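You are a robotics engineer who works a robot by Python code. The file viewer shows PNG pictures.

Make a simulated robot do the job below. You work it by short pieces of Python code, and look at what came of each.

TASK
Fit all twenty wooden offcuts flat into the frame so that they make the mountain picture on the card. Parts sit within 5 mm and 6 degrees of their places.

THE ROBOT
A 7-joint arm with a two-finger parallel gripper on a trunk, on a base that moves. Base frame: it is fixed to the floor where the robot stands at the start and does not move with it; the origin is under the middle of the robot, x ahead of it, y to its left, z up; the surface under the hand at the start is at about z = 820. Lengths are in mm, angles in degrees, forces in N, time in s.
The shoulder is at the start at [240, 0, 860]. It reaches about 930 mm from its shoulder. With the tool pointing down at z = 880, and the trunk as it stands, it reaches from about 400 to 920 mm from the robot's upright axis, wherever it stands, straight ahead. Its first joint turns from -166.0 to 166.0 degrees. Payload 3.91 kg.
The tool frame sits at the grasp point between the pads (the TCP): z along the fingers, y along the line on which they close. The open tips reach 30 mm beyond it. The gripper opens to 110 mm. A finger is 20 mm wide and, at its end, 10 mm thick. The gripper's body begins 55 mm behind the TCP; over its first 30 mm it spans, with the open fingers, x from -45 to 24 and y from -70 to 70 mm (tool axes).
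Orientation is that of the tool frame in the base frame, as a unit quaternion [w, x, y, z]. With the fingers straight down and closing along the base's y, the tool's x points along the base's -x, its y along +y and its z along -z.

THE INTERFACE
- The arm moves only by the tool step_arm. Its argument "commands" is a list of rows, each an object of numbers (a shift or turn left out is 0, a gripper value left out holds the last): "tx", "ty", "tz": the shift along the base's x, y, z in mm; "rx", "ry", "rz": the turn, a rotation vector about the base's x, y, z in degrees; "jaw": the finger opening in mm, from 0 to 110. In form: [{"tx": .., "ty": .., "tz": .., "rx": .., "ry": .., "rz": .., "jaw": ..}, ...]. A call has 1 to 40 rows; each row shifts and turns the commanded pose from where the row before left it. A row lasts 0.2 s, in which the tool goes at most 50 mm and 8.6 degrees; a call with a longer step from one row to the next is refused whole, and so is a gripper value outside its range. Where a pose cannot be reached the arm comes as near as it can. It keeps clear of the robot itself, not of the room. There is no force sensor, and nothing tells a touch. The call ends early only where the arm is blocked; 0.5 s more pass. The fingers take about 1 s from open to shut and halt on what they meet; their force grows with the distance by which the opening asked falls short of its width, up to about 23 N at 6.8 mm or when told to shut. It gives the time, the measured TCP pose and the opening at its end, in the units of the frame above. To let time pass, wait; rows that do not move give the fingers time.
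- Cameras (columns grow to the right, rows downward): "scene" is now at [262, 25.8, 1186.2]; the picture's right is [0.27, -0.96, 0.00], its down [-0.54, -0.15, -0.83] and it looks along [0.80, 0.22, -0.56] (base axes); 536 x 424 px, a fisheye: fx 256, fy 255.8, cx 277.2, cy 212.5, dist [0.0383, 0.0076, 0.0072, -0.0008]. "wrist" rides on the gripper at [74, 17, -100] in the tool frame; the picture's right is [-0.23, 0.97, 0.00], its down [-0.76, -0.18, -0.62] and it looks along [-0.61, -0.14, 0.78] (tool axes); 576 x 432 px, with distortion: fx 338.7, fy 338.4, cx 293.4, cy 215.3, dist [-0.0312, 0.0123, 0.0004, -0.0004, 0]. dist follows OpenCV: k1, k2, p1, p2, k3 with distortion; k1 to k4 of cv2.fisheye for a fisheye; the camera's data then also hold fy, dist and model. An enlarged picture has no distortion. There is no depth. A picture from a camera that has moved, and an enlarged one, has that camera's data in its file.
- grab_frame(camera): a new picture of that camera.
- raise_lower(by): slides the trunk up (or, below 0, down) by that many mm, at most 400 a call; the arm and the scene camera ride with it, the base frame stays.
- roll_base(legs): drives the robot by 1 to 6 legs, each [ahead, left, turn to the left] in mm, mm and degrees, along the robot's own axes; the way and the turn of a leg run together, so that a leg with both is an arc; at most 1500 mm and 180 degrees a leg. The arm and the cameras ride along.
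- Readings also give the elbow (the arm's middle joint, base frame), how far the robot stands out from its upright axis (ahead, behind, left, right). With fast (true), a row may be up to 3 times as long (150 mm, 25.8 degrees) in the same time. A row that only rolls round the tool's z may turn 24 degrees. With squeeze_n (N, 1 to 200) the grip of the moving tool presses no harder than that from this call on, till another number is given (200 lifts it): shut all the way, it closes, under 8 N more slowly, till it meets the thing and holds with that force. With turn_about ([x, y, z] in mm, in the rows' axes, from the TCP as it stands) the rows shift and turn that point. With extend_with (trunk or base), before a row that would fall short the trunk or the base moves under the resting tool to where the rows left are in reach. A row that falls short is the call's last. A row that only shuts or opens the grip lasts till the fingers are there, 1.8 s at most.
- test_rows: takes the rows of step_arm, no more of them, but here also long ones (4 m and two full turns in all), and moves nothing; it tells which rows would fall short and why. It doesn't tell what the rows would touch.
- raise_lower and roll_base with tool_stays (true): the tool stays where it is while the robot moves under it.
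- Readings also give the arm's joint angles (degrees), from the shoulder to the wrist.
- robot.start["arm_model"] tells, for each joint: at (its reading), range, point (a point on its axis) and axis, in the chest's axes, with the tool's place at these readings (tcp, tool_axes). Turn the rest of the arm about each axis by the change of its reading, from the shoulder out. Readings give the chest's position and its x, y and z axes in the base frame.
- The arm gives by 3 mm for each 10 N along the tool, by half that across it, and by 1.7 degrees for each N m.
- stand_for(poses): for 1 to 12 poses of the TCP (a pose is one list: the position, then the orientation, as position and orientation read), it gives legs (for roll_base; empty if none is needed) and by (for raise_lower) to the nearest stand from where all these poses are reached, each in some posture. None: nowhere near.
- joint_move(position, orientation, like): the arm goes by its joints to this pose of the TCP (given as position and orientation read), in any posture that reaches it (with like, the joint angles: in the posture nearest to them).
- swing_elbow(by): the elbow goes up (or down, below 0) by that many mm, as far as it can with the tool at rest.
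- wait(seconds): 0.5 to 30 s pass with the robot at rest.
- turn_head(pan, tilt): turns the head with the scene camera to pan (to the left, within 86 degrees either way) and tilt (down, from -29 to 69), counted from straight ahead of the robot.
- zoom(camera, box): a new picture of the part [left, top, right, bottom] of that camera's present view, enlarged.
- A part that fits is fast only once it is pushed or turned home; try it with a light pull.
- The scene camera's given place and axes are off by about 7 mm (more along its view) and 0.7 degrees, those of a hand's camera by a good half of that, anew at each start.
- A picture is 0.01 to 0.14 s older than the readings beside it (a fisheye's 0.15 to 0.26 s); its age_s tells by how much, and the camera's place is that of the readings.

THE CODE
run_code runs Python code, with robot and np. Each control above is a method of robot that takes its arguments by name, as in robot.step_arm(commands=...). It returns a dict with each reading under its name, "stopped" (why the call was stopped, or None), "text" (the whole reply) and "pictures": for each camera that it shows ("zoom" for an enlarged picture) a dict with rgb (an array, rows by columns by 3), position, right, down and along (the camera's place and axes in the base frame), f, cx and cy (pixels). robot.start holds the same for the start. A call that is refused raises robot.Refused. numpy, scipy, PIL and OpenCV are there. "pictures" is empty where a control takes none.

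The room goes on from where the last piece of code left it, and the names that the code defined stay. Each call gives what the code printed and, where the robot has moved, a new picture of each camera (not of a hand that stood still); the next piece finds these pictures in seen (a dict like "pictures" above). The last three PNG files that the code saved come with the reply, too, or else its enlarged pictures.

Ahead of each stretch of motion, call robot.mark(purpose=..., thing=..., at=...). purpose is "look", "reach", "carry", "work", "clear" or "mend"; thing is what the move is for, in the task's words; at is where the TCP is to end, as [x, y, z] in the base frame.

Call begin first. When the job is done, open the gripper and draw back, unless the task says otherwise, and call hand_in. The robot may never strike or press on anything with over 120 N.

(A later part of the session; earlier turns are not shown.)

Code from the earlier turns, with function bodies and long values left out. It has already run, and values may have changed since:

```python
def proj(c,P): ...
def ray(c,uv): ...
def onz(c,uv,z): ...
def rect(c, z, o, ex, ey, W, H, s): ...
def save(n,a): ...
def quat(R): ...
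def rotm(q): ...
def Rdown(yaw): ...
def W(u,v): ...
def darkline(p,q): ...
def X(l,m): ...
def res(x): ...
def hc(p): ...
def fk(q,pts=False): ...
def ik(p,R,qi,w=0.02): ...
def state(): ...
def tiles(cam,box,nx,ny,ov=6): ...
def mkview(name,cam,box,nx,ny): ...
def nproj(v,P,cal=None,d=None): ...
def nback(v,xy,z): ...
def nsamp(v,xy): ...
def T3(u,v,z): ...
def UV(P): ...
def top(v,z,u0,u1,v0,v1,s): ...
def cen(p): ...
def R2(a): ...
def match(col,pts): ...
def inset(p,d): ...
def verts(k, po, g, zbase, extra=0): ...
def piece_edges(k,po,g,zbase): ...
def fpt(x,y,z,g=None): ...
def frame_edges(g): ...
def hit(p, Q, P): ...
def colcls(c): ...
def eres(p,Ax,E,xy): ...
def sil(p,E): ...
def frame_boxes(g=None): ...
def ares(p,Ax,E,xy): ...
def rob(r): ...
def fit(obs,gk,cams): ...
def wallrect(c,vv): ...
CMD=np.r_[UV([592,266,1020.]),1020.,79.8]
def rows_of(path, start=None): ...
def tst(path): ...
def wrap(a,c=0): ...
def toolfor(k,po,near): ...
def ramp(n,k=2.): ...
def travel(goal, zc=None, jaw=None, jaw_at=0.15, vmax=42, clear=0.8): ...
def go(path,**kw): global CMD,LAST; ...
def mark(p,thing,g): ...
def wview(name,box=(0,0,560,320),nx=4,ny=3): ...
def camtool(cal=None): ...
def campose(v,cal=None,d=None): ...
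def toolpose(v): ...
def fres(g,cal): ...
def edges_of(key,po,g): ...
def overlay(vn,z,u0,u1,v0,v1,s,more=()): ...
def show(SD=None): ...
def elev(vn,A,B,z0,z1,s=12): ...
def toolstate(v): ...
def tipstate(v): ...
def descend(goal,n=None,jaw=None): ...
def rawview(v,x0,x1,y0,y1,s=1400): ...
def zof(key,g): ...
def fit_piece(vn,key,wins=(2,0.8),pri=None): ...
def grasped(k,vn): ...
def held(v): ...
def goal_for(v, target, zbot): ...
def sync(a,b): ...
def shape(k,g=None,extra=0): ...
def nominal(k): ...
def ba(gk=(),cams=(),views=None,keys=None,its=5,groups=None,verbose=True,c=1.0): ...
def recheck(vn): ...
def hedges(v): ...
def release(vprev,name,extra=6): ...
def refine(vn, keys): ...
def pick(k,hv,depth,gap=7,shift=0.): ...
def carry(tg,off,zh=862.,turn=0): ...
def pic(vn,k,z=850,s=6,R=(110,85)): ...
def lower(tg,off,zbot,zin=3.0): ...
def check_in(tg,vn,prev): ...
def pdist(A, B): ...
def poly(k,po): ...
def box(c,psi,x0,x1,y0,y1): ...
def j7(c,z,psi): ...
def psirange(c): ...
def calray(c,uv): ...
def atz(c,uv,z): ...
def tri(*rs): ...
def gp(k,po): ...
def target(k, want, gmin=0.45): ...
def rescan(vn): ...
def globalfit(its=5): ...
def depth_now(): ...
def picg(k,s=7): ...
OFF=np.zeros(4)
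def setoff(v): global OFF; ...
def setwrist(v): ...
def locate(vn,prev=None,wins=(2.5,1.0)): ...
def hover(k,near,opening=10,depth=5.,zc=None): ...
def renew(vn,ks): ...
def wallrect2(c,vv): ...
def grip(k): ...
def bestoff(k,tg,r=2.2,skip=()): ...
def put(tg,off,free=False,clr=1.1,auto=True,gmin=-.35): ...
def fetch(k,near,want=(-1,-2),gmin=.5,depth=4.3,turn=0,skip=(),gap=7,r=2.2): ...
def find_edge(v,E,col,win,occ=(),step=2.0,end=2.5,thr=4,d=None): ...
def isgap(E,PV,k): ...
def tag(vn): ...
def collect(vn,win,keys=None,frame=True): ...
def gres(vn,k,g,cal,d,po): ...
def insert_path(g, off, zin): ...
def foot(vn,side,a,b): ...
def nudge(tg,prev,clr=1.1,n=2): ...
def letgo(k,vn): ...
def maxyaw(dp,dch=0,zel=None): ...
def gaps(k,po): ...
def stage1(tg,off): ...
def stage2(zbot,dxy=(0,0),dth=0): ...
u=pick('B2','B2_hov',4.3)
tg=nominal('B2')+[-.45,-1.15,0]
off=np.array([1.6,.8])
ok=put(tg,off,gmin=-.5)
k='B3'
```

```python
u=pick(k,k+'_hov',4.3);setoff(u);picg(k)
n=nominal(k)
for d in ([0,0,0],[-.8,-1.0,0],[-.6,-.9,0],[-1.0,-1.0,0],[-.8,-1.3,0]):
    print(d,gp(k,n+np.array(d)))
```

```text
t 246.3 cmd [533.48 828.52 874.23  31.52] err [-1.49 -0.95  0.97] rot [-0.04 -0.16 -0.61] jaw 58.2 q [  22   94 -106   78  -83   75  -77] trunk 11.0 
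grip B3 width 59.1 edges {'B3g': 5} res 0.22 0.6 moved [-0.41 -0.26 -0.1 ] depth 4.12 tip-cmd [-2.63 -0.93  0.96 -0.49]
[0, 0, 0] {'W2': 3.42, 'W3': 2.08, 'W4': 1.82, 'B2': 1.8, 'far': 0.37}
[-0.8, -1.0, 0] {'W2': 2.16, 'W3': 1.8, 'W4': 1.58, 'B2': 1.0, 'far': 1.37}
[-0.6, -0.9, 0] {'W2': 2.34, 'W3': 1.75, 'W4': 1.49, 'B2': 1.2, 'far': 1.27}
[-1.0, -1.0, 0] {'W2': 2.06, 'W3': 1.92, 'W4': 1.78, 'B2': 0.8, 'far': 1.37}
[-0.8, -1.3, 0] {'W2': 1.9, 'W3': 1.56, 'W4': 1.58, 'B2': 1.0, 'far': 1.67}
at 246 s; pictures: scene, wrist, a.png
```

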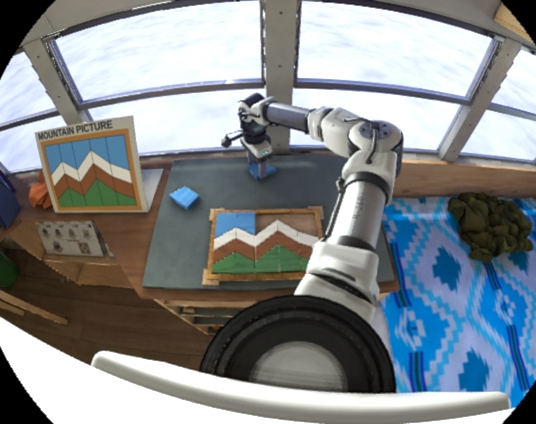

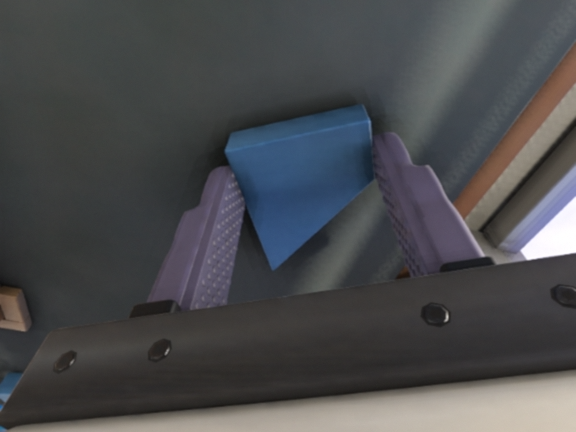

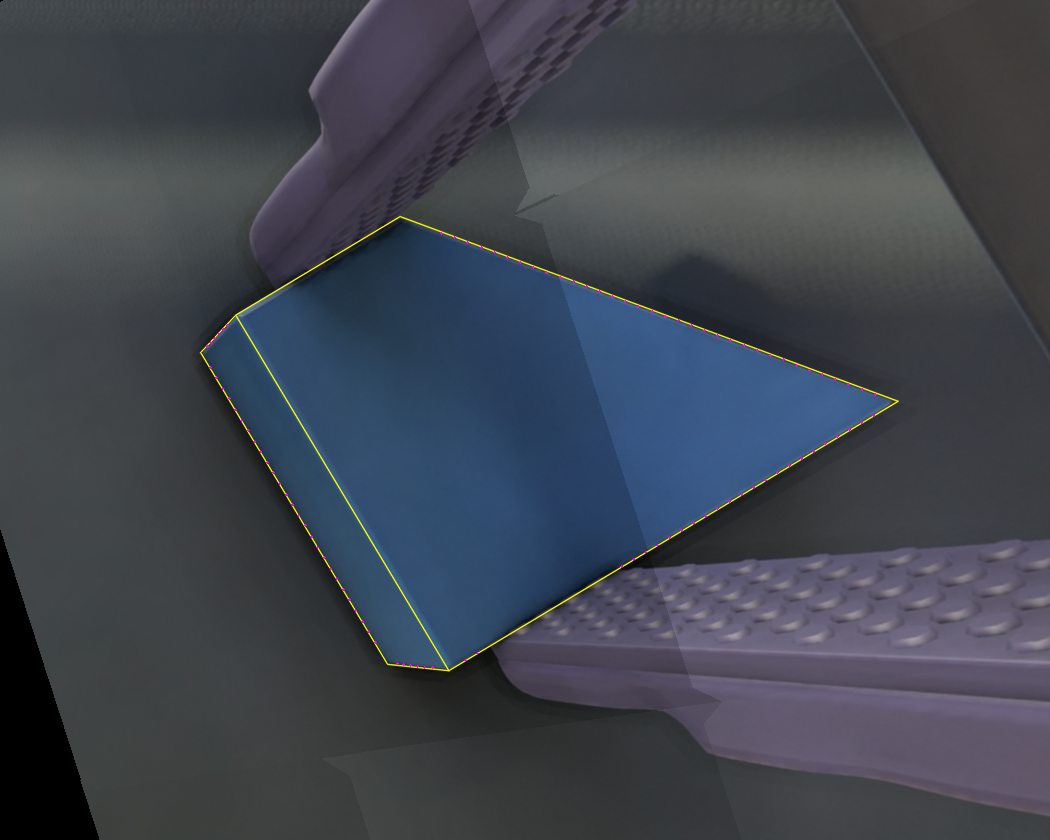

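```python
tg=n+np.array([-1.05,-1.15,0]);off=np.array([1.5,.8])
v=carry(tg,off);rescan(k+'_over');pic(k+'_over',k,855)
```

```text
t 250.7 cmd [561.73 638.48 904.25 -89.45] err [-3.86 -0.35  0.85] rot [ 0.    0.   -0.39] jaw 58.2 q [  43  109 -109  122  -83   64   64] trunk 11.0 
B3_over edges {'G3p': 1, 'R3p': 3, 'R4p': 1, 'W1p': 1, 'W2p': 1, 'W3p': 3, 'W4p': 4, 'W5p': 4, 'B1p': 3, 'B2p': 2, 'F': 2} res 0.33 1.0 sd [0.12 0.14 0.13 0.08 0.07 0.04] tip-cmd [-2.95 -0.8   0.1  -0.36]
in hand (5, np.float64(0.32), np.float64(0.8), array([0.07, 0.05, 0.11, 0.12, 0.38, 0.22])) shift [-0.05 -0.03  0.05 -0.1  -0.09  0.23]
held - target [1.35 1.04 0.13] z [861.07 861.13 861.17 861.17]
   G3p [3] [-1.]
   R3p [0, 3, 9] [ 0.2 -1.   0.4]
   R4p [0] [0.8]
   W1p [9] [-0.3]
   W2p [0] [-0.1]
   W3p [0, 3, 9] [-0.2  0.4  0.5]
   W4p [0, 3, 7, 8] [-0.2  0.4 -0.   0.9]
   W5p [0, 3, 7, 8] [-0.1  0.   0.7 -0.2]
   B1p [0, 9, 11] [-0.8  0.1 -0.3]
   B2p [0, 9] [0.1 0.6]
   F [2, 7] [ 1. -0.]
at 251 s; pictures: scene, wrist, b.png
```

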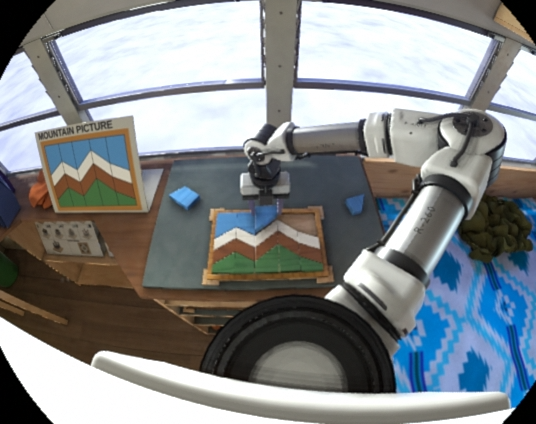

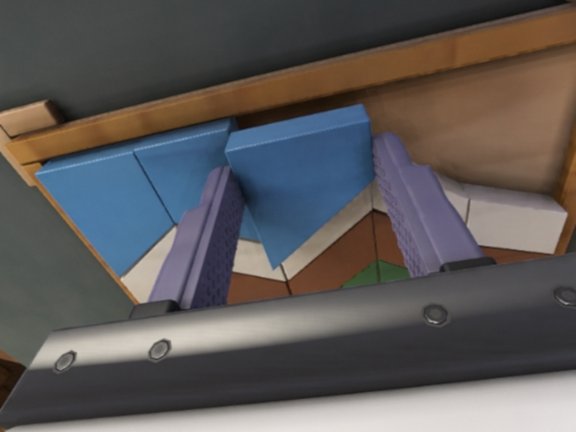

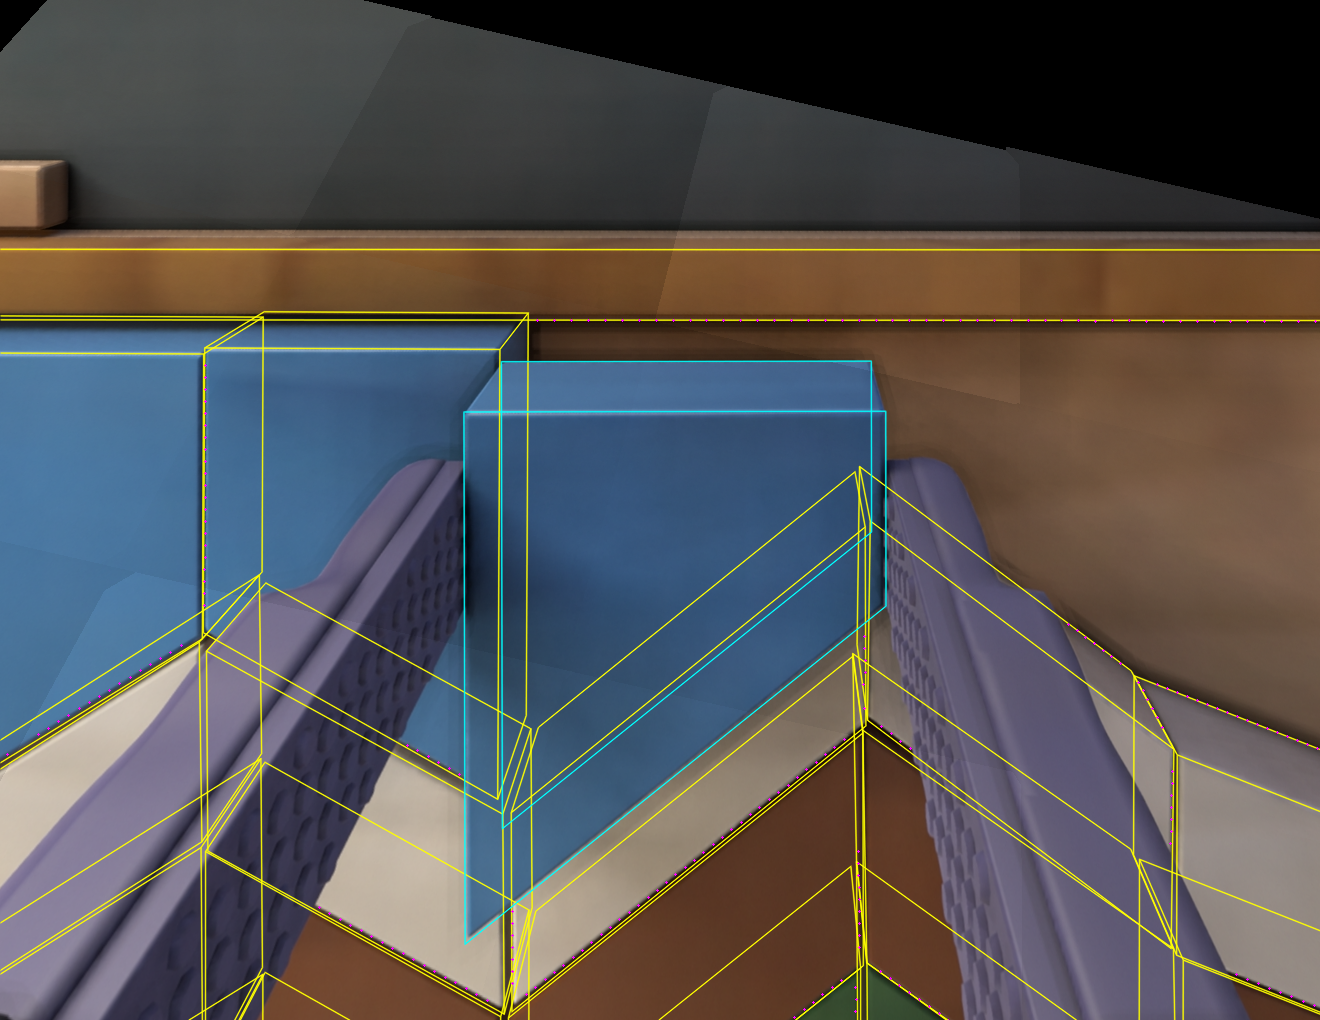

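```python
print(gp(k,tg),gp(k,tg+np.array([1.35,1.04,.13])))
OVERWALL=True
ok=put(tg,off,gmin=-.5)
OVERWALL=False
print(ok)
```

```text
{'W2': 1.91, 'W3': 1.83, 'W4': 1.83, 'B2': 0.75, 'far': 1.52} {'W2': 3.47, 'W3': 1.86, 'W4': 1.6, 'B2': 2.04, 'far': 0.41}
t 252.9 cmd [560.4  637.43 886.22 -89.58] err [-3.23 -1.67  0.08] rot [-0.1   0.06 -0.68] jaw 58.2 q [  42  107 -111  122  -85   63   66] trunk 11.0 
B3_in edges {'R3p': 1, 'W1p': 1, 'W2p': 1, 'W3p': 3, 'W4p': 3, 'W5p': 1, 'B1p': 3, 'B2p': 3, 'F': 2} res 0.37 1.0 sd [0.1  0.12 0.15 0.08 0.07 0.04] tip-cmd [-3.02 -1.66  0.2  -0.73]
in hand (5, np.float64(0.09), np.float64(0.4), array([0.07, 0.05, 0.11, 0.11, 0.37, 0.22])) shift [-0.06  0.    0.06 -0.06 -0.05  0.24]
held - target [-0.12 -0.84 -0.37] above floor [5.31 5.34 5.35 5.32] tips over tops 1.21
{'W2': 1.11, 'W3': 1.09, 'W4': 1.94, 'B2': 0.67, 'far': 2.21}
t 253.7 cmd [560.4  637.43 886.22 -89.58] err [-3.32 -1.72  0.08] rot [-0.1   0.06 -0.68] jaw 65.5 q [  42  107 -111  122  -85   63   66] trunk 11.0 
placed B3 (5, np.float64(0.18), np.float64(0.8), array([0.07, 0.13, 0.22])) moved [ 0.   -0.02 -0.17] from nominal [-1.17 -2.01 -0.53]
   R3p [3] [-1.]
   W1p [9] [-0.3]
   W2p [0] [0.3]
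   W3p [0, 3, 9] [ 0.2 -1.2  0.5]
   W4p [0, 3, 7, 8] [ 0.   0.3 -0.1  0.7]
   W5p [7] [0.2]
   B1p [0, 9] [ 0.3 -0.3]
   B2p [0, 9] [0.4 0.3]
   B3p [0, 3, 8, 9, 11] [-0.1  0.1 -0.   0.5 -0.1]
   F [2, 7] [-6.6  0. ]
lies [-1.03 -2.29 -0.47] {'W2': 0.91, 'W3': 0.71, 'W4': 1.79, 'B2': 0.74, 'far': 2.46}
True
at 254 s; pictures: scene, wrist, b.png
```

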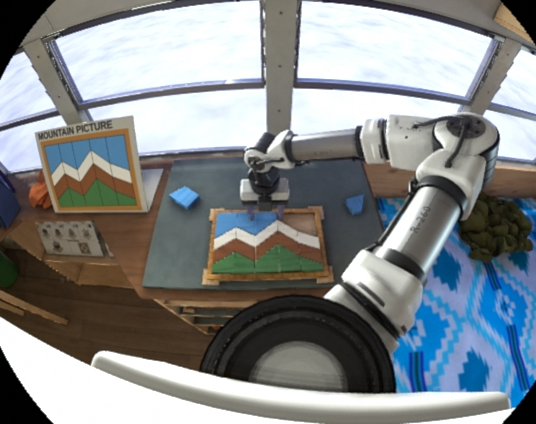

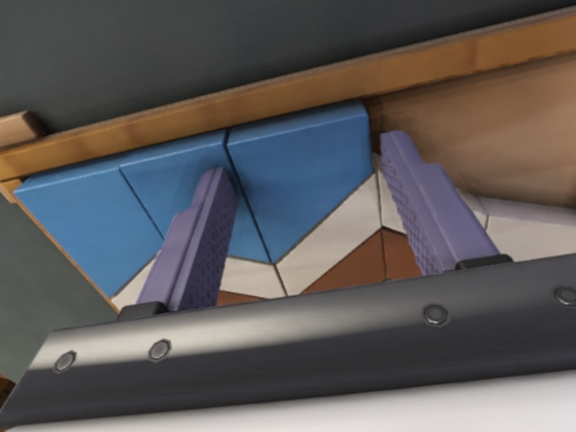

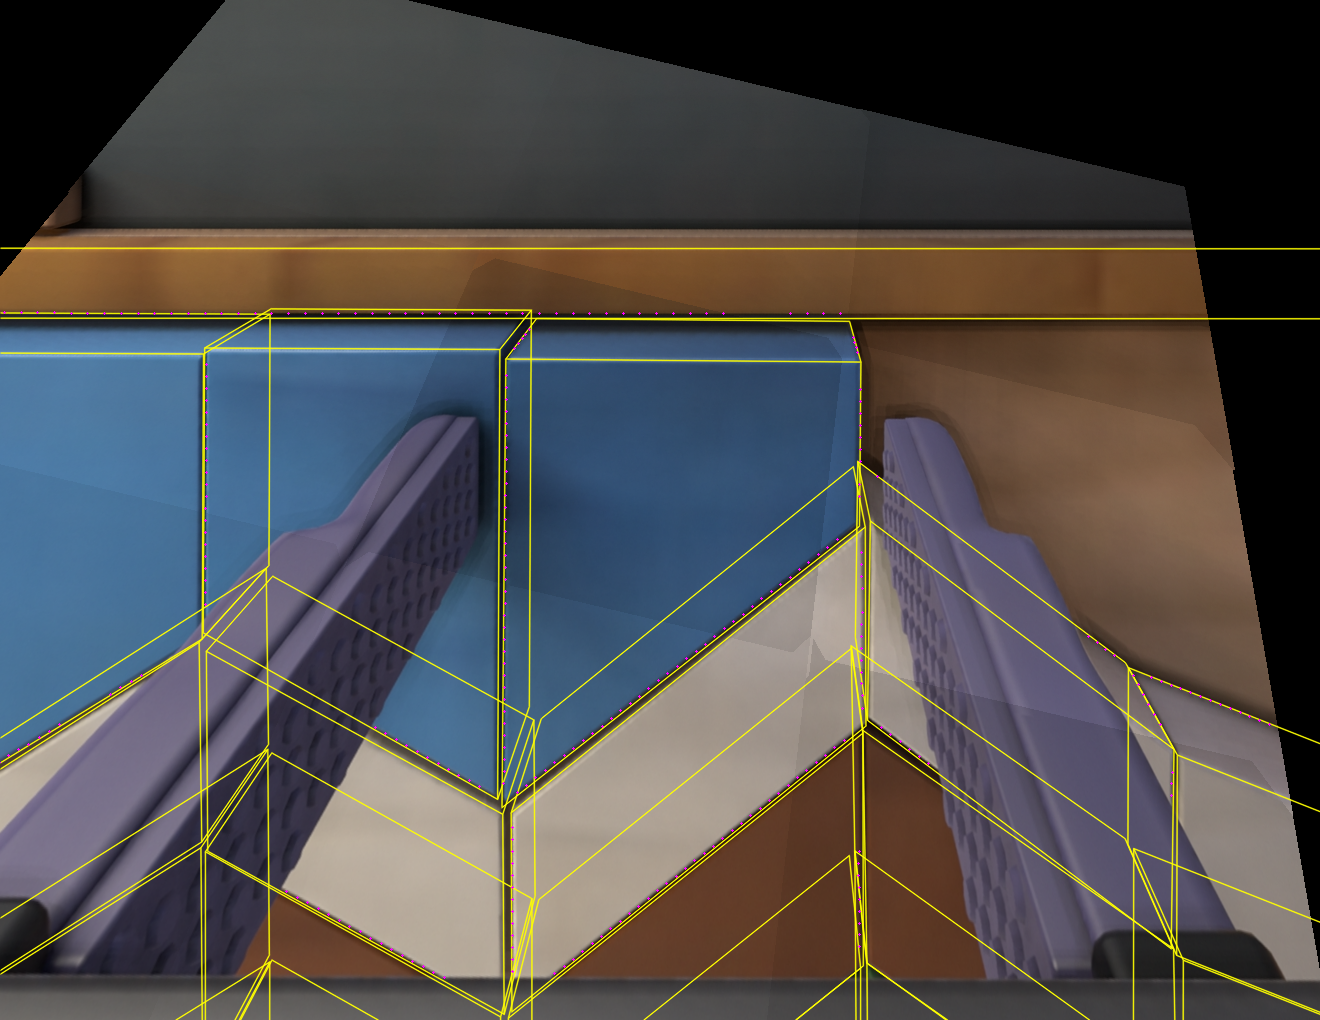

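```python
k='B4'
v=hover(k,16)
```

```text
t 257.8 cmd [825.31 680.86 903.3   16.17] err [-3.06 -1.63  1.3 ] rot [-0.21 -0.09 -0.54] jaw 61.3 q [  66  102 -107  101  -81   72  -84] trunk 11.0 
B4_hov edges {'B4': 6} res 0.26 0.8 sd [0.18 0.16 0.21 0.14 0.14 0.1 ] tip-cmd [-2.74 -1.66  0.31 -0.6 ]
at 258 s; pictures: scene, wrist, 1370_zoom.png, 1371_zoom.png, 1372_zoom.png
```

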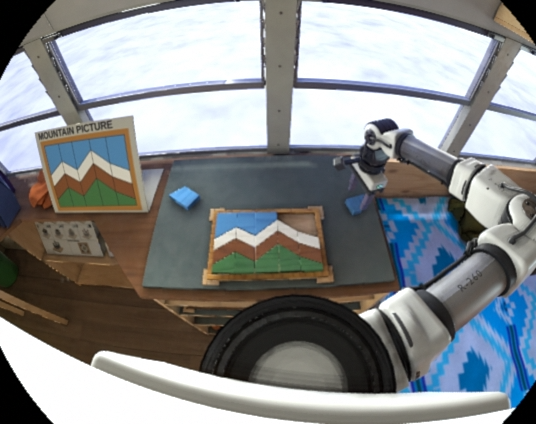

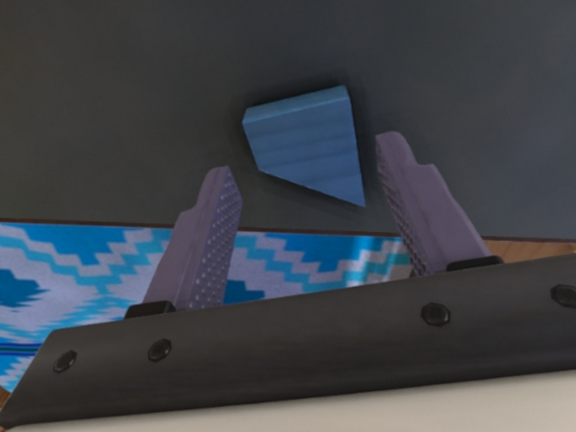

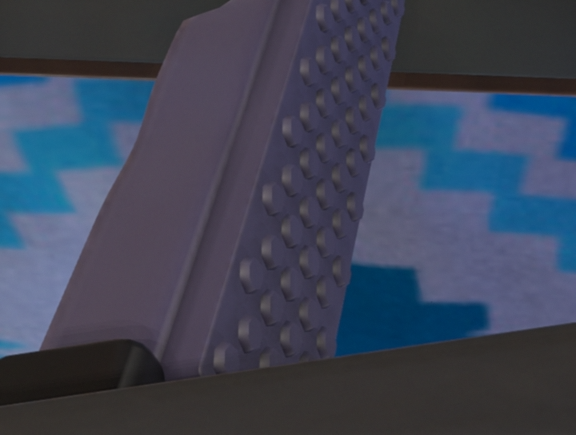

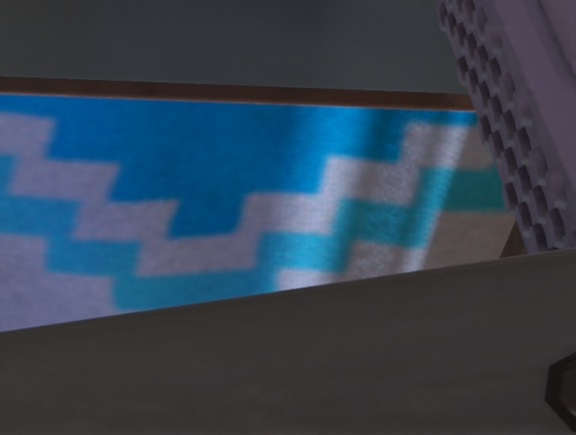

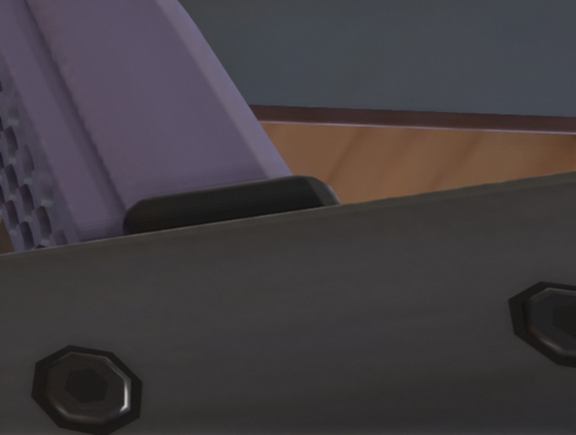

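```python
u=pick(k,k+'_hov',4.3);setoff(u);picg(k)
n=nominal(k)
for d in ([0,0,0],[-.8,-1.0,0],[-.6,-.9,0],[-1.0,-.9,0],[-1.2,-.8,0]):
    print(d,gp(k,n+np.array(d)))
```

```text
t 260.3 cmd [825.21 680.61 874.7   16.78] err [-2.7  -1.23  1.  ] rot [-0.32 -0.14 -0.68] jaw 50.4 q [  65  100 -110  100  -84   70  -84] trunk 11.0 
grip B4 width 51.1 edges {'B4g': 6} res 0.32 0.9 moved [0.1  0.07 0.05] depth 4.24 tip-cmd [-2.74 -1.7   0.37 -0.63]
[0, 0, 0] {'W3': 2.89, 'W4': 1.58, 'W5': 3.2, 'B3': 1.9, 'far': 0.37}
[-0.8, -1.0, 0] {'W3': 1.62, 'W4': 0.3, 'W5': 1.98, 'B3': 1.1, 'far': 1.37}
[-0.6, -0.9, 0] {'W3': 1.81, 'W4': 0.5, 'W5': 2.15, 'B3': 1.3, 'far': 1.27}
[-1.0, -0.9, 0] {'W3': 1.58, 'W4': 0.27, 'W5': 2.0, 'B3': 0.9, 'far': 1.27}
[-1.2, -0.8, 0] {'W3': 1.54, 'W4': 0.23, 'W5': 2.02, 'B3': 0.7, 'far': 1.17}
at 260 s; pictures: scene, wrist, a.png
```

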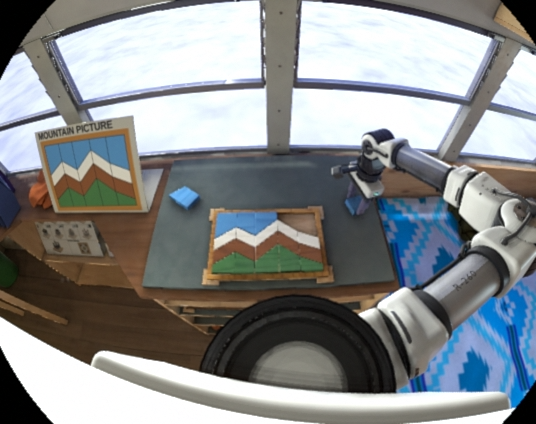

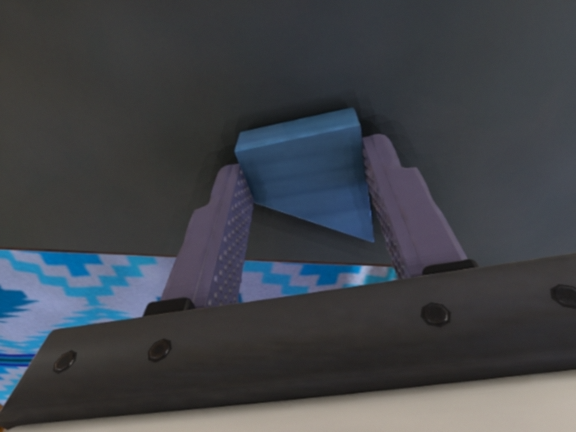

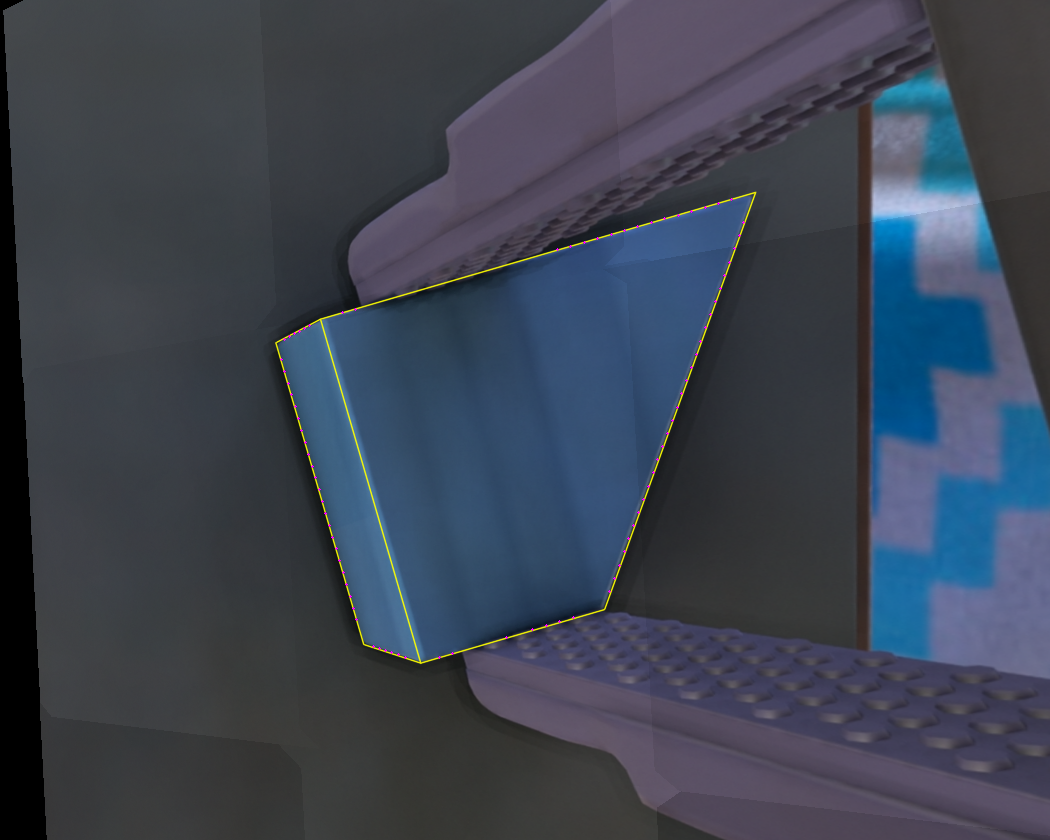

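```python
tg=n+np.array([-1.0,-.85,0]);off=np.array([1.9,1.2])
v=carry(tg,off);rescan(k+'_over');pic(k+'_over',k,855)
```

```text
t 264.7 cmd [618.38 640.36 904.72 -89.49] err [-1.94 -0.06  1.48] rot [ 0.06  0.1  -0.92] jaw 50.4 q [  51  108 -109  122  -83   65   56] trunk 11.0 
B4_over edges {'R2p': 1, 'R3p': 1, 'G4p2': 1, 'R4p': 3, 'R5p': 1, 'W1p': 2, 'W2p': 2, 'W3p': 1, 'W4p': 3, 'W5p': 3, 'B1p': 2, 'B2p': 2, 'B3p': 2, 'F': 2} res 0.29 0.6 sd [0.12 0.12 0.14 0.09 0.06 0.05] tip-cmd [-2.85 -0.85  0.48 -0.75]
in hand (6, np.float64(0.32), np.float64(1.2), array([0.07, 0.04, 0.12, 0.11, 0.29, 0.35])) shift [-0.03 -0.    0.02 -0.14  0.11  0.34]
held - target [ 1.94  1.96 -0.12] z [862.09 862.06 862.14 862.13]
   R2p [9] [0.2]
   R3p [0] [0.]
   G4p2 [9] [0.2]
   R4p [0, 3, 9] [ 0.7 -0.1  0.2]
   R5p [10] [-0.4]
   W1p [0, 9] [ 0.5 -0. ]
   W2p [0, 9] [-0.2  0.1]
   W3p [0] [-0.3]
   W4p [0, 3, 9] [-0.2  0.6  0.3]
   W5p [0, 3, 8] [-0.5 -0.2  0.3]
   B1p [0, 9] [-0.4 -0.3]
   B2p [0, 9] [0.  0.2]
   B3p [9, 11] [0.2 0.4]
   F [2, 5] [ 0.5 -0. ]
at 265 s; pictures: scene, wrist, b.png
```

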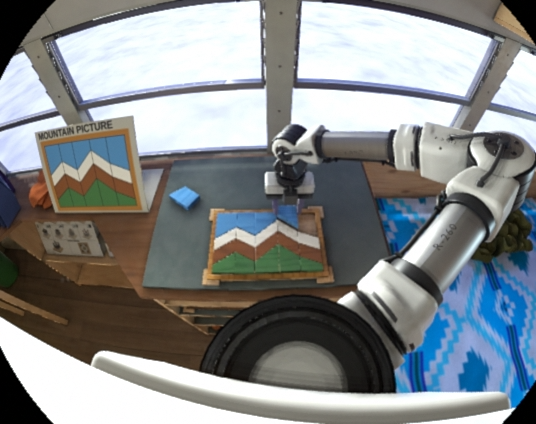

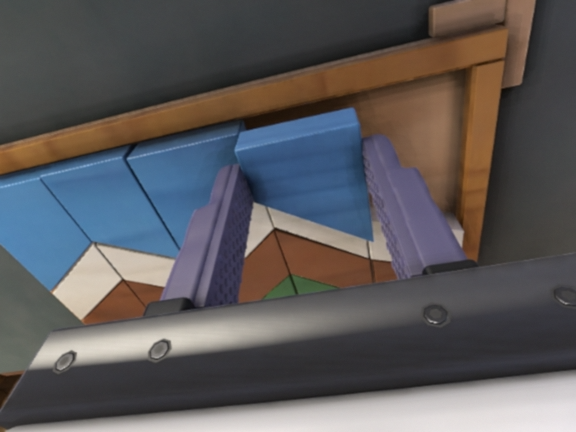

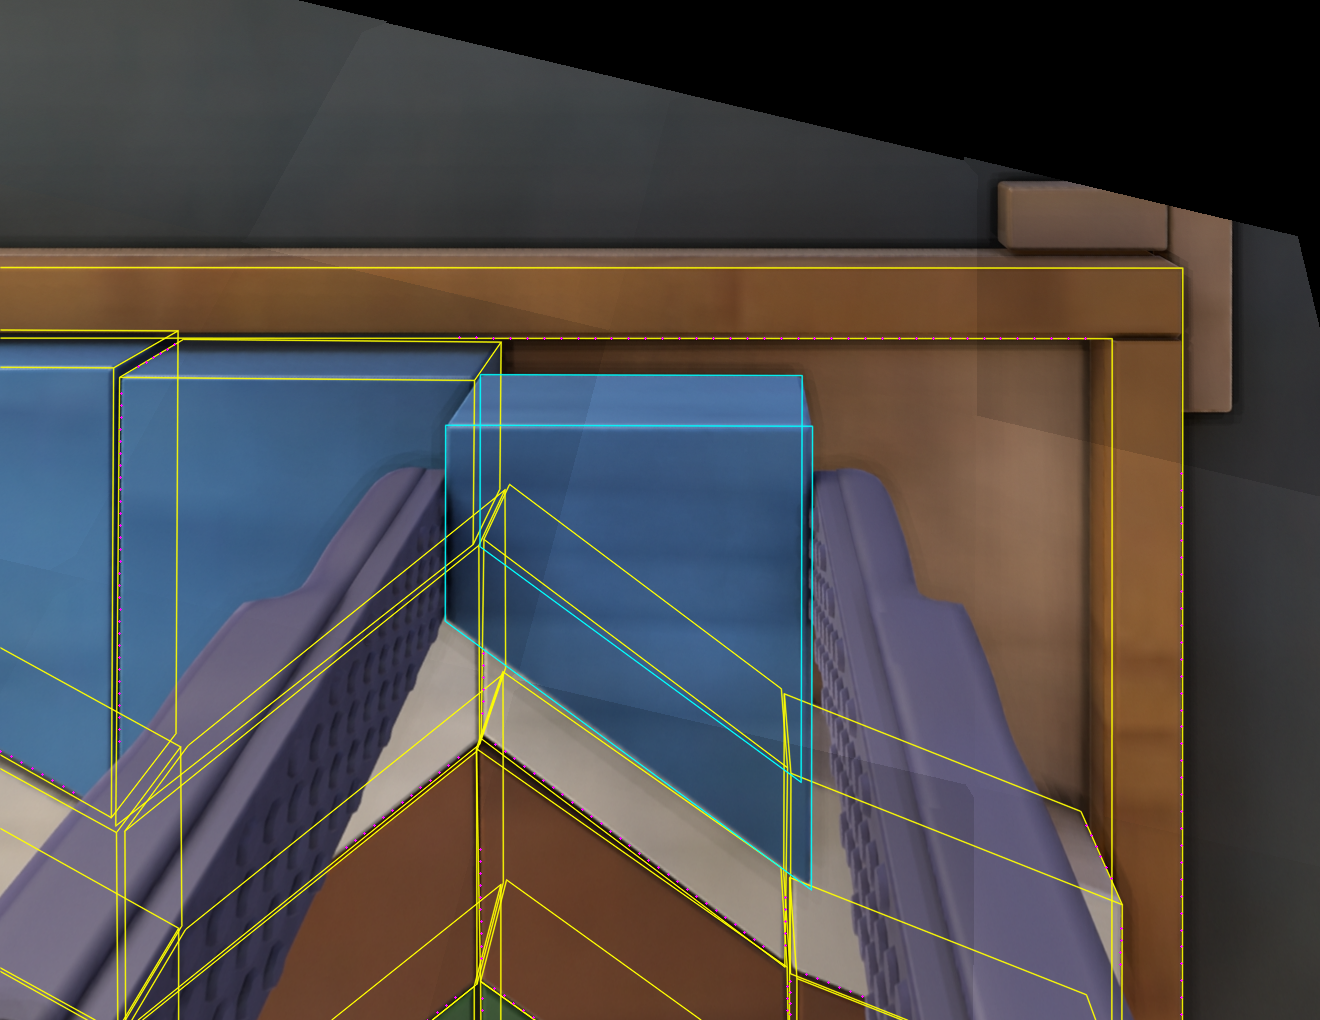

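```python
OVERWALL=True
ok=put(tg,off,gmin=-.6)
OVERWALL=False
print(ok)
```

```text
t 266.9 cmd [616.43 638.39 885.84 -89.37] err [-3.48 -0.45  0.46] rot [ 0.06  0.1  -0.88] jaw 50.4 q [  50  107 -111  121  -86   63   57] trunk 11.0 
B4_in edges {'R2p': 1, 'R4p': 1, 'W1p': 2, 'W2p': 2, 'W3p': 1, 'W4p': 3, 'W5p': 3, 'B1p': 2, 'B2p': 2, 'B3p': 2, 'F': 2} res 0.28 1.0 sd [0.11 0.13 0.13 0.1  0.07 0.06] tip-cmd [-2.25 -0.53  0.32 -0.88]
in hand (6, np.float64(0.11), np.float64(1.1), array([0.07, 0.04, 0.11, 0.11, 0.29, 0.35])) shift [-0.01  0.   -0.   -0.04 -0.07  0.17]
held - target [ 0.58  0.31 -0.14] above floor [5.16 5.12 5.21 5.2 ] tips over tops 0.94
{'W3': 2.26, 'W4': 0.95, 'W5': 2.46, 'B3': 1.53, 'far': 0.85}
t 267.7 cmd [616.43 638.39 885.84 -89.37] err [-3.51 -0.58  0.36] rot [ 0.11  0.2  -0.63] jaw 57.5 q [  50  107 -111  121  -86   63   57] trunk 11.0 
placed B4 (5, np.float64(0.3), np.float64(1.1), array([0.05, 0.14, 0.13])) moved [0.02 0.04 0.09] from nominal [-0.41 -0.5  -0.05]
   R2p [9] [0.3]
   R4p [9] [0.4]
   W1p [0, 9] [-0.1 -0.1]
   W2p [0, 9] [-0.2  0.1]
   W3p [0] [-0.]
   W4p [0, 3, 9] [0.4 0.1 0.1]
   W5p [7] [0.2]
   B1p [0] [-0.9]
   B2p [0, 9] [-0.1  0. ]
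   B3p [9, 11] [-0.1 -0.4]
   B4p [0, 3, 8, 9, 11] [0.2 0.2 0.1 0.9 0.1]
   F [2, 5] [-5.6 -0.1]
lies [-0.23 -0.69 -0.01] {'W3': 2.2, 'W4': 0.89, 'W5': 2.47, 'B3': 1.67, 'far': 1.06}
True
at 268 s; pictures: scene, wrist, b.png
```

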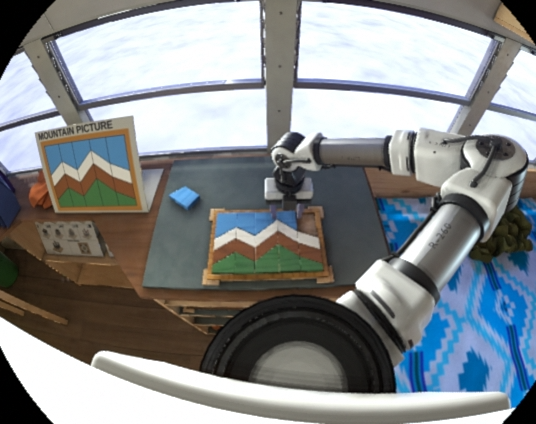

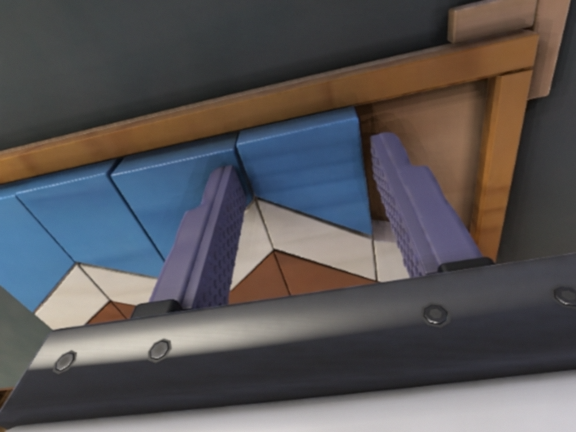

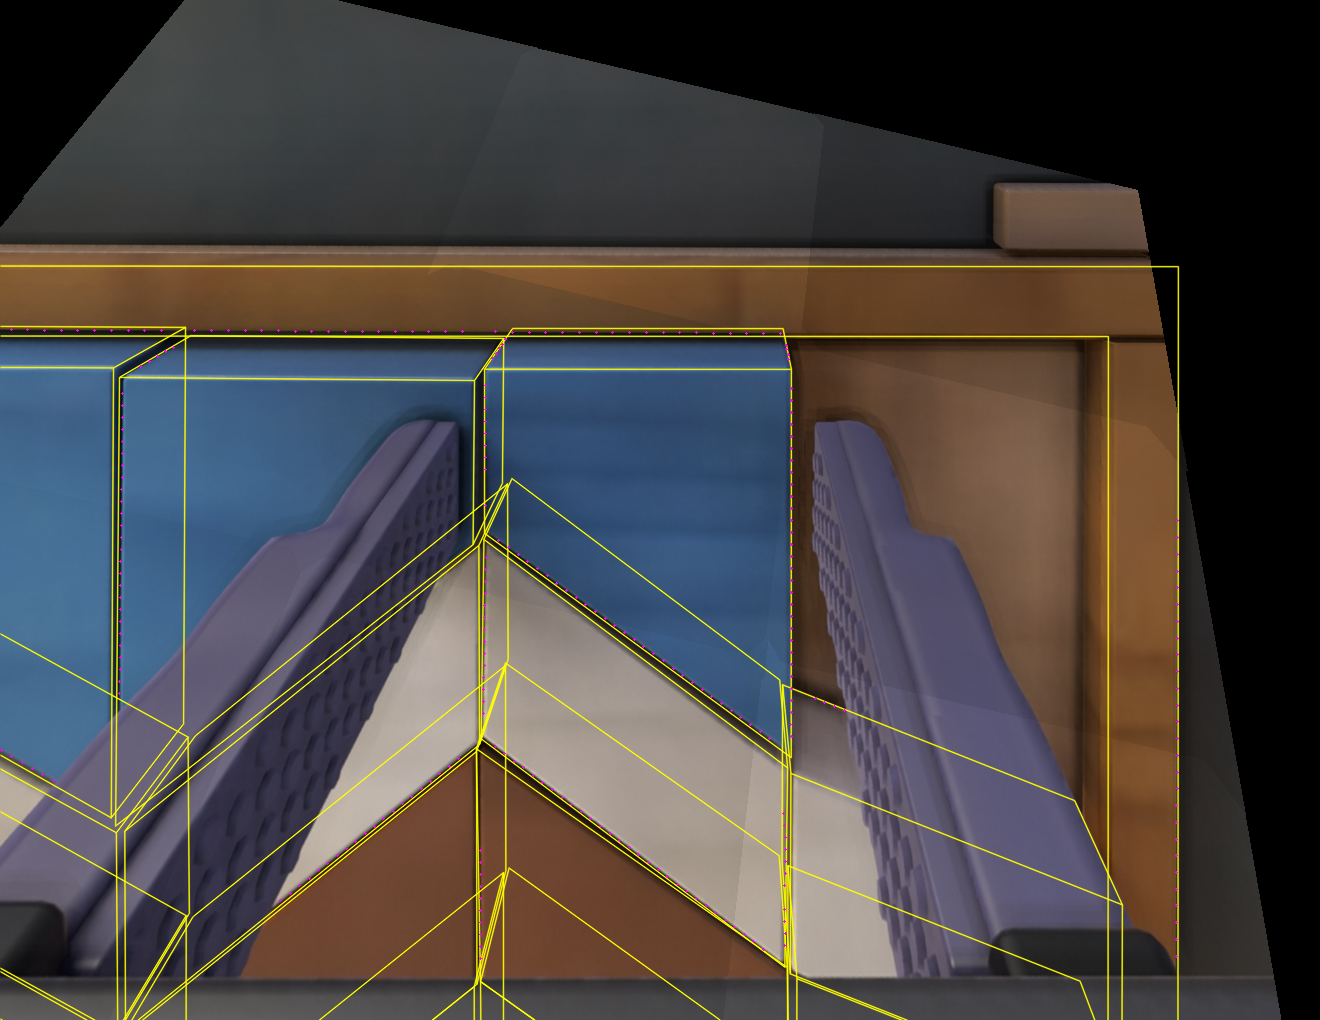

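```python
k='B5'
v=hover(k,-36)
```

```text
t 270.7 cmd [310.21 728.72 903.3  -35.63] err [-2.27  0.9  -0.4 ] rot [-0.34  0.02 -0.54] jaw 65.5 q [   2   98 -106   87  -80   75   18] trunk 11.0 
B5_hov edges {'B5': 6} res 0.51 0.6 sd [0.15 0.16 0.17 0.14 0.14 0.09] tip-cmd [-3.54 -0.3  -0.16 -0.64]
at 271 s; pictures: scene, wrist, 1438_zoom.png, 1439_zoom.png, 1440_zoom.png
```

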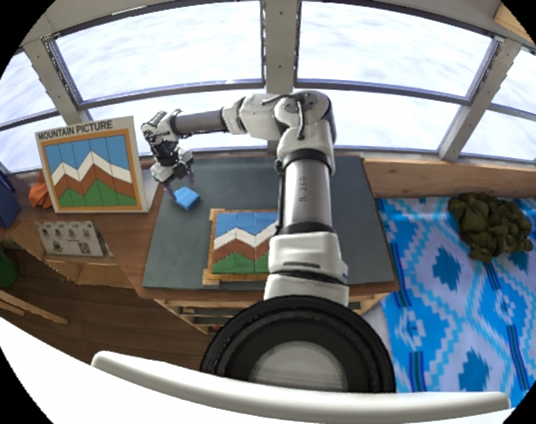

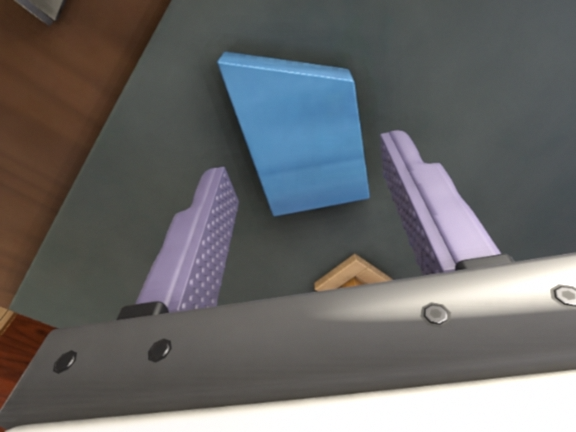

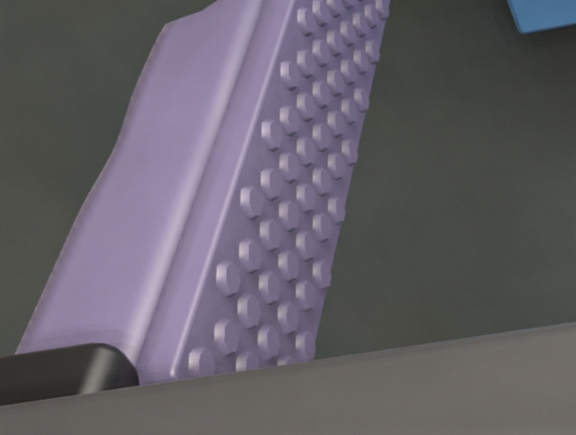

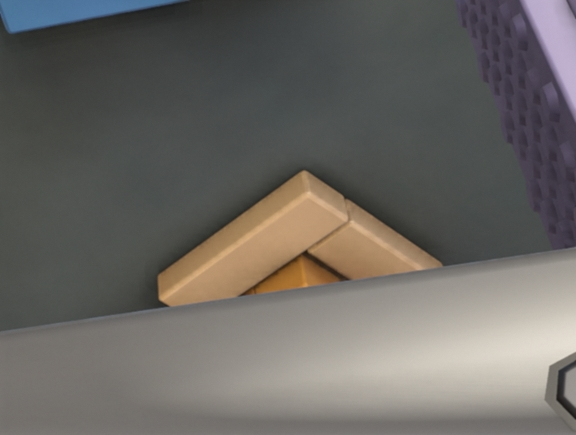

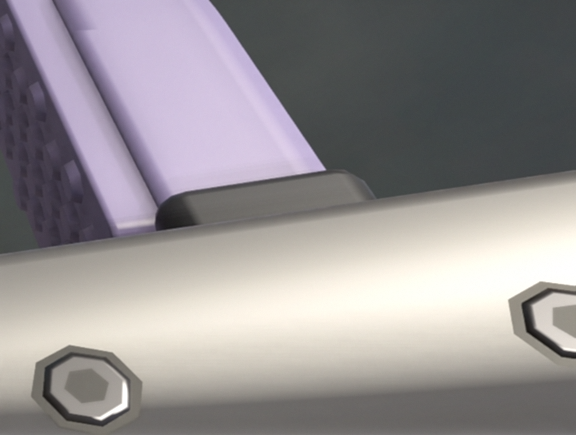

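```python
u=pick(k,k+'_hov',4.3);setoff(u);picg(k)
n=nominal(k)
for d in ([0,0,0],[-.8,-1.1,0],[-1.0,-1.2,0],[-1.3,-1.2,0],[-1.5,-1.4,0]):
    print(d,gp(k,n+np.array(d)))
```

```text
t 273.2 cmd [311.78 728.25 875.17 -34.98] err [-2.28 -0.51 -0.57] rot [-0.22  0.12 -0.62] jaw 54.6 q [   2   96 -108   86  -82   73   17] trunk 11.0 
grip B5 width 55.2 edges {'B5g': 6} res 0.3 1.3 moved [-0.7   0.54 -0.12] depth 3.76 tip-cmd [-3.56 -0.26  0.37 -0.66]
[0, 0, 0] {'W4': 2.52, 'W5': 2.95, 'B4': 1.33, 'right': 0.55, 'far': 0.37}
[-0.8, -1.1, 0] {'W4': 1.16, 'W5': 1.63, 'B4': 0.53, 'right': 1.35, 'far': 1.47}
[-1.0, -1.2, 0] {'W4': 0.96, 'W5': 1.47, 'B4': 0.33, 'right': 1.55, 'far': 1.57}
[-1.3, -1.2, 0] {'W4': 0.78, 'W5': 1.36, 'B4': 0.03, 'right': 1.85, 'far': 1.58}
[-1.5, -1.4, 0] {'W4': 0.5, 'W5': 1.1, 'B4': -0.17, 'right': 2.05, 'far': 1.78}
at 273 s; pictures: scene, wrist, a.png
```

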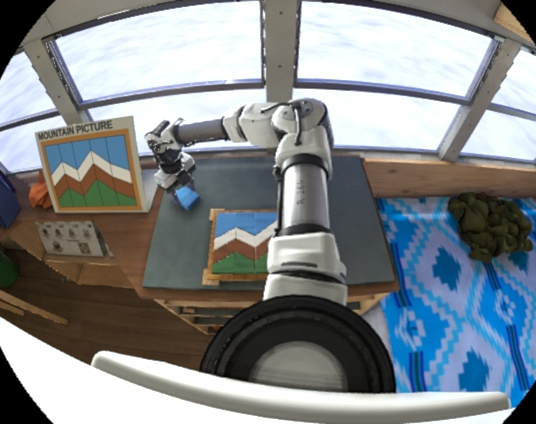

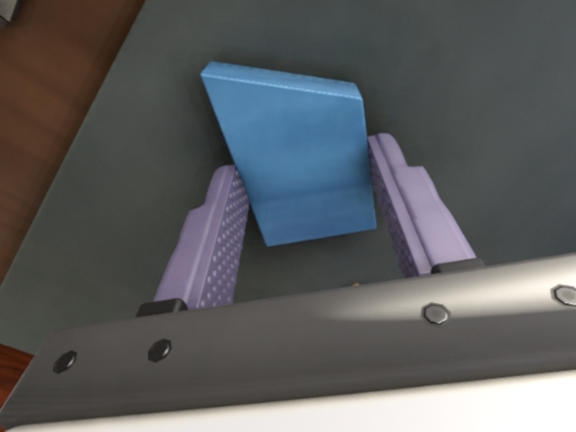

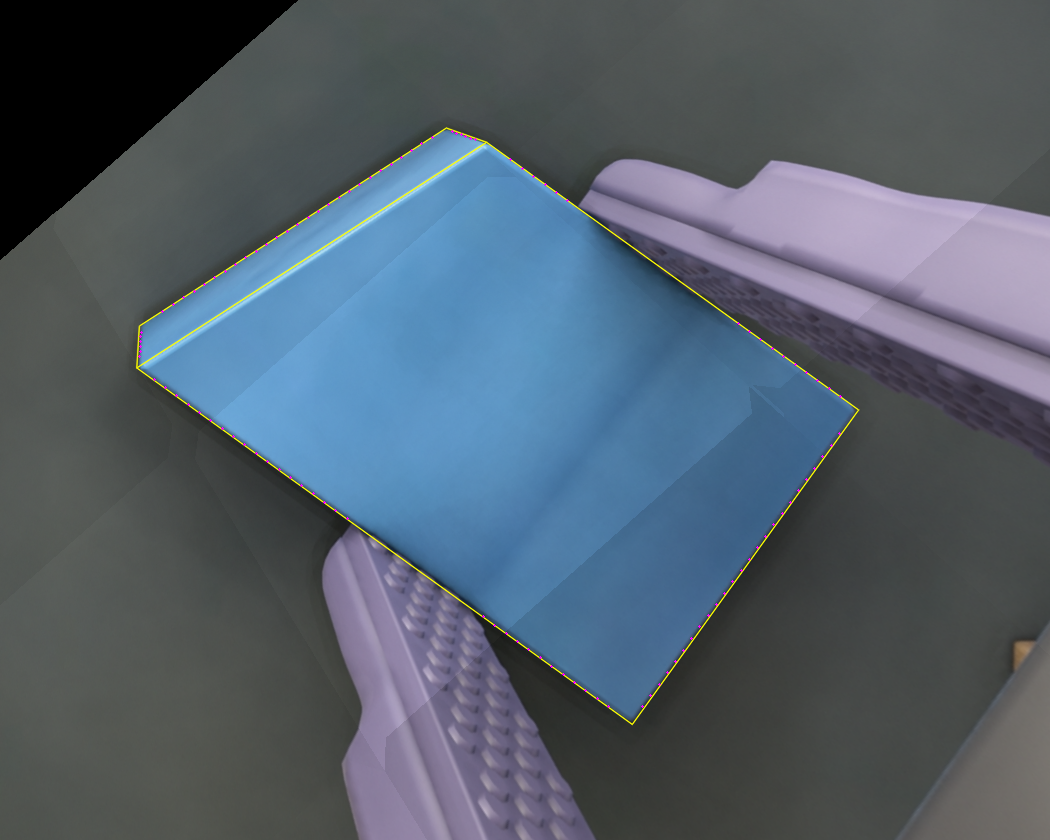

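```python
tg=n+np.array([-1.15,-1.3,0]);off=np.array([1.9,1.2])
v=carry(tg,off);rescan(k+'_over');pic(k+'_over',k,855)
```

```text
t 277.9 cmd [672.94 619.06 905.19  90.73] err [-2.6  -0.52  1.01] rot [ 0.24 -0.27 -0.72] jaw 54.6 q [  62  103 -105  124  -88   71 -130] trunk 11.0 
B5_over edges {'R3p': 1, 'R4p': 2, 'W3p': 1, 'W4p': 4, 'W5p': 3, 'B3p': 1, 'B4p': 2, 'F': 2} res 0.32 1.4 sd [0.13 0.13 0.14 0.1  0.11 0.06] tip-cmd [-3.11 -0.8   0.48 -0.54]
in hand (6, np.float64(0.33), np.float64(1.0), array([0.05, 0.05, 0.09, 0.11, 0.24, 0.25])) shift [ 0.01 -0.03  0.07  0.03 -0.03 -0.14]
held - target [2.09 0.57 0.12] z [862.03 861.92 862.22 862.25]
   R3p [6] [0.4]
   R4p [6, 9] [ 0.8 -0.3]
   W3p [6] [0.3]
   W4p [1, 2, 6, 9] [-0.1 -0.2  0.1  0.4]
   W5p [3, 6, 9] [ 0.3 -0.4  0. ]
   B3p [6] [-0.1]
   B4p [6, 9] [0.5 1.4]
   F [5, 6] [-0.1 -1.8]
at 278 s; pictures: scene, wrist, b.png
```

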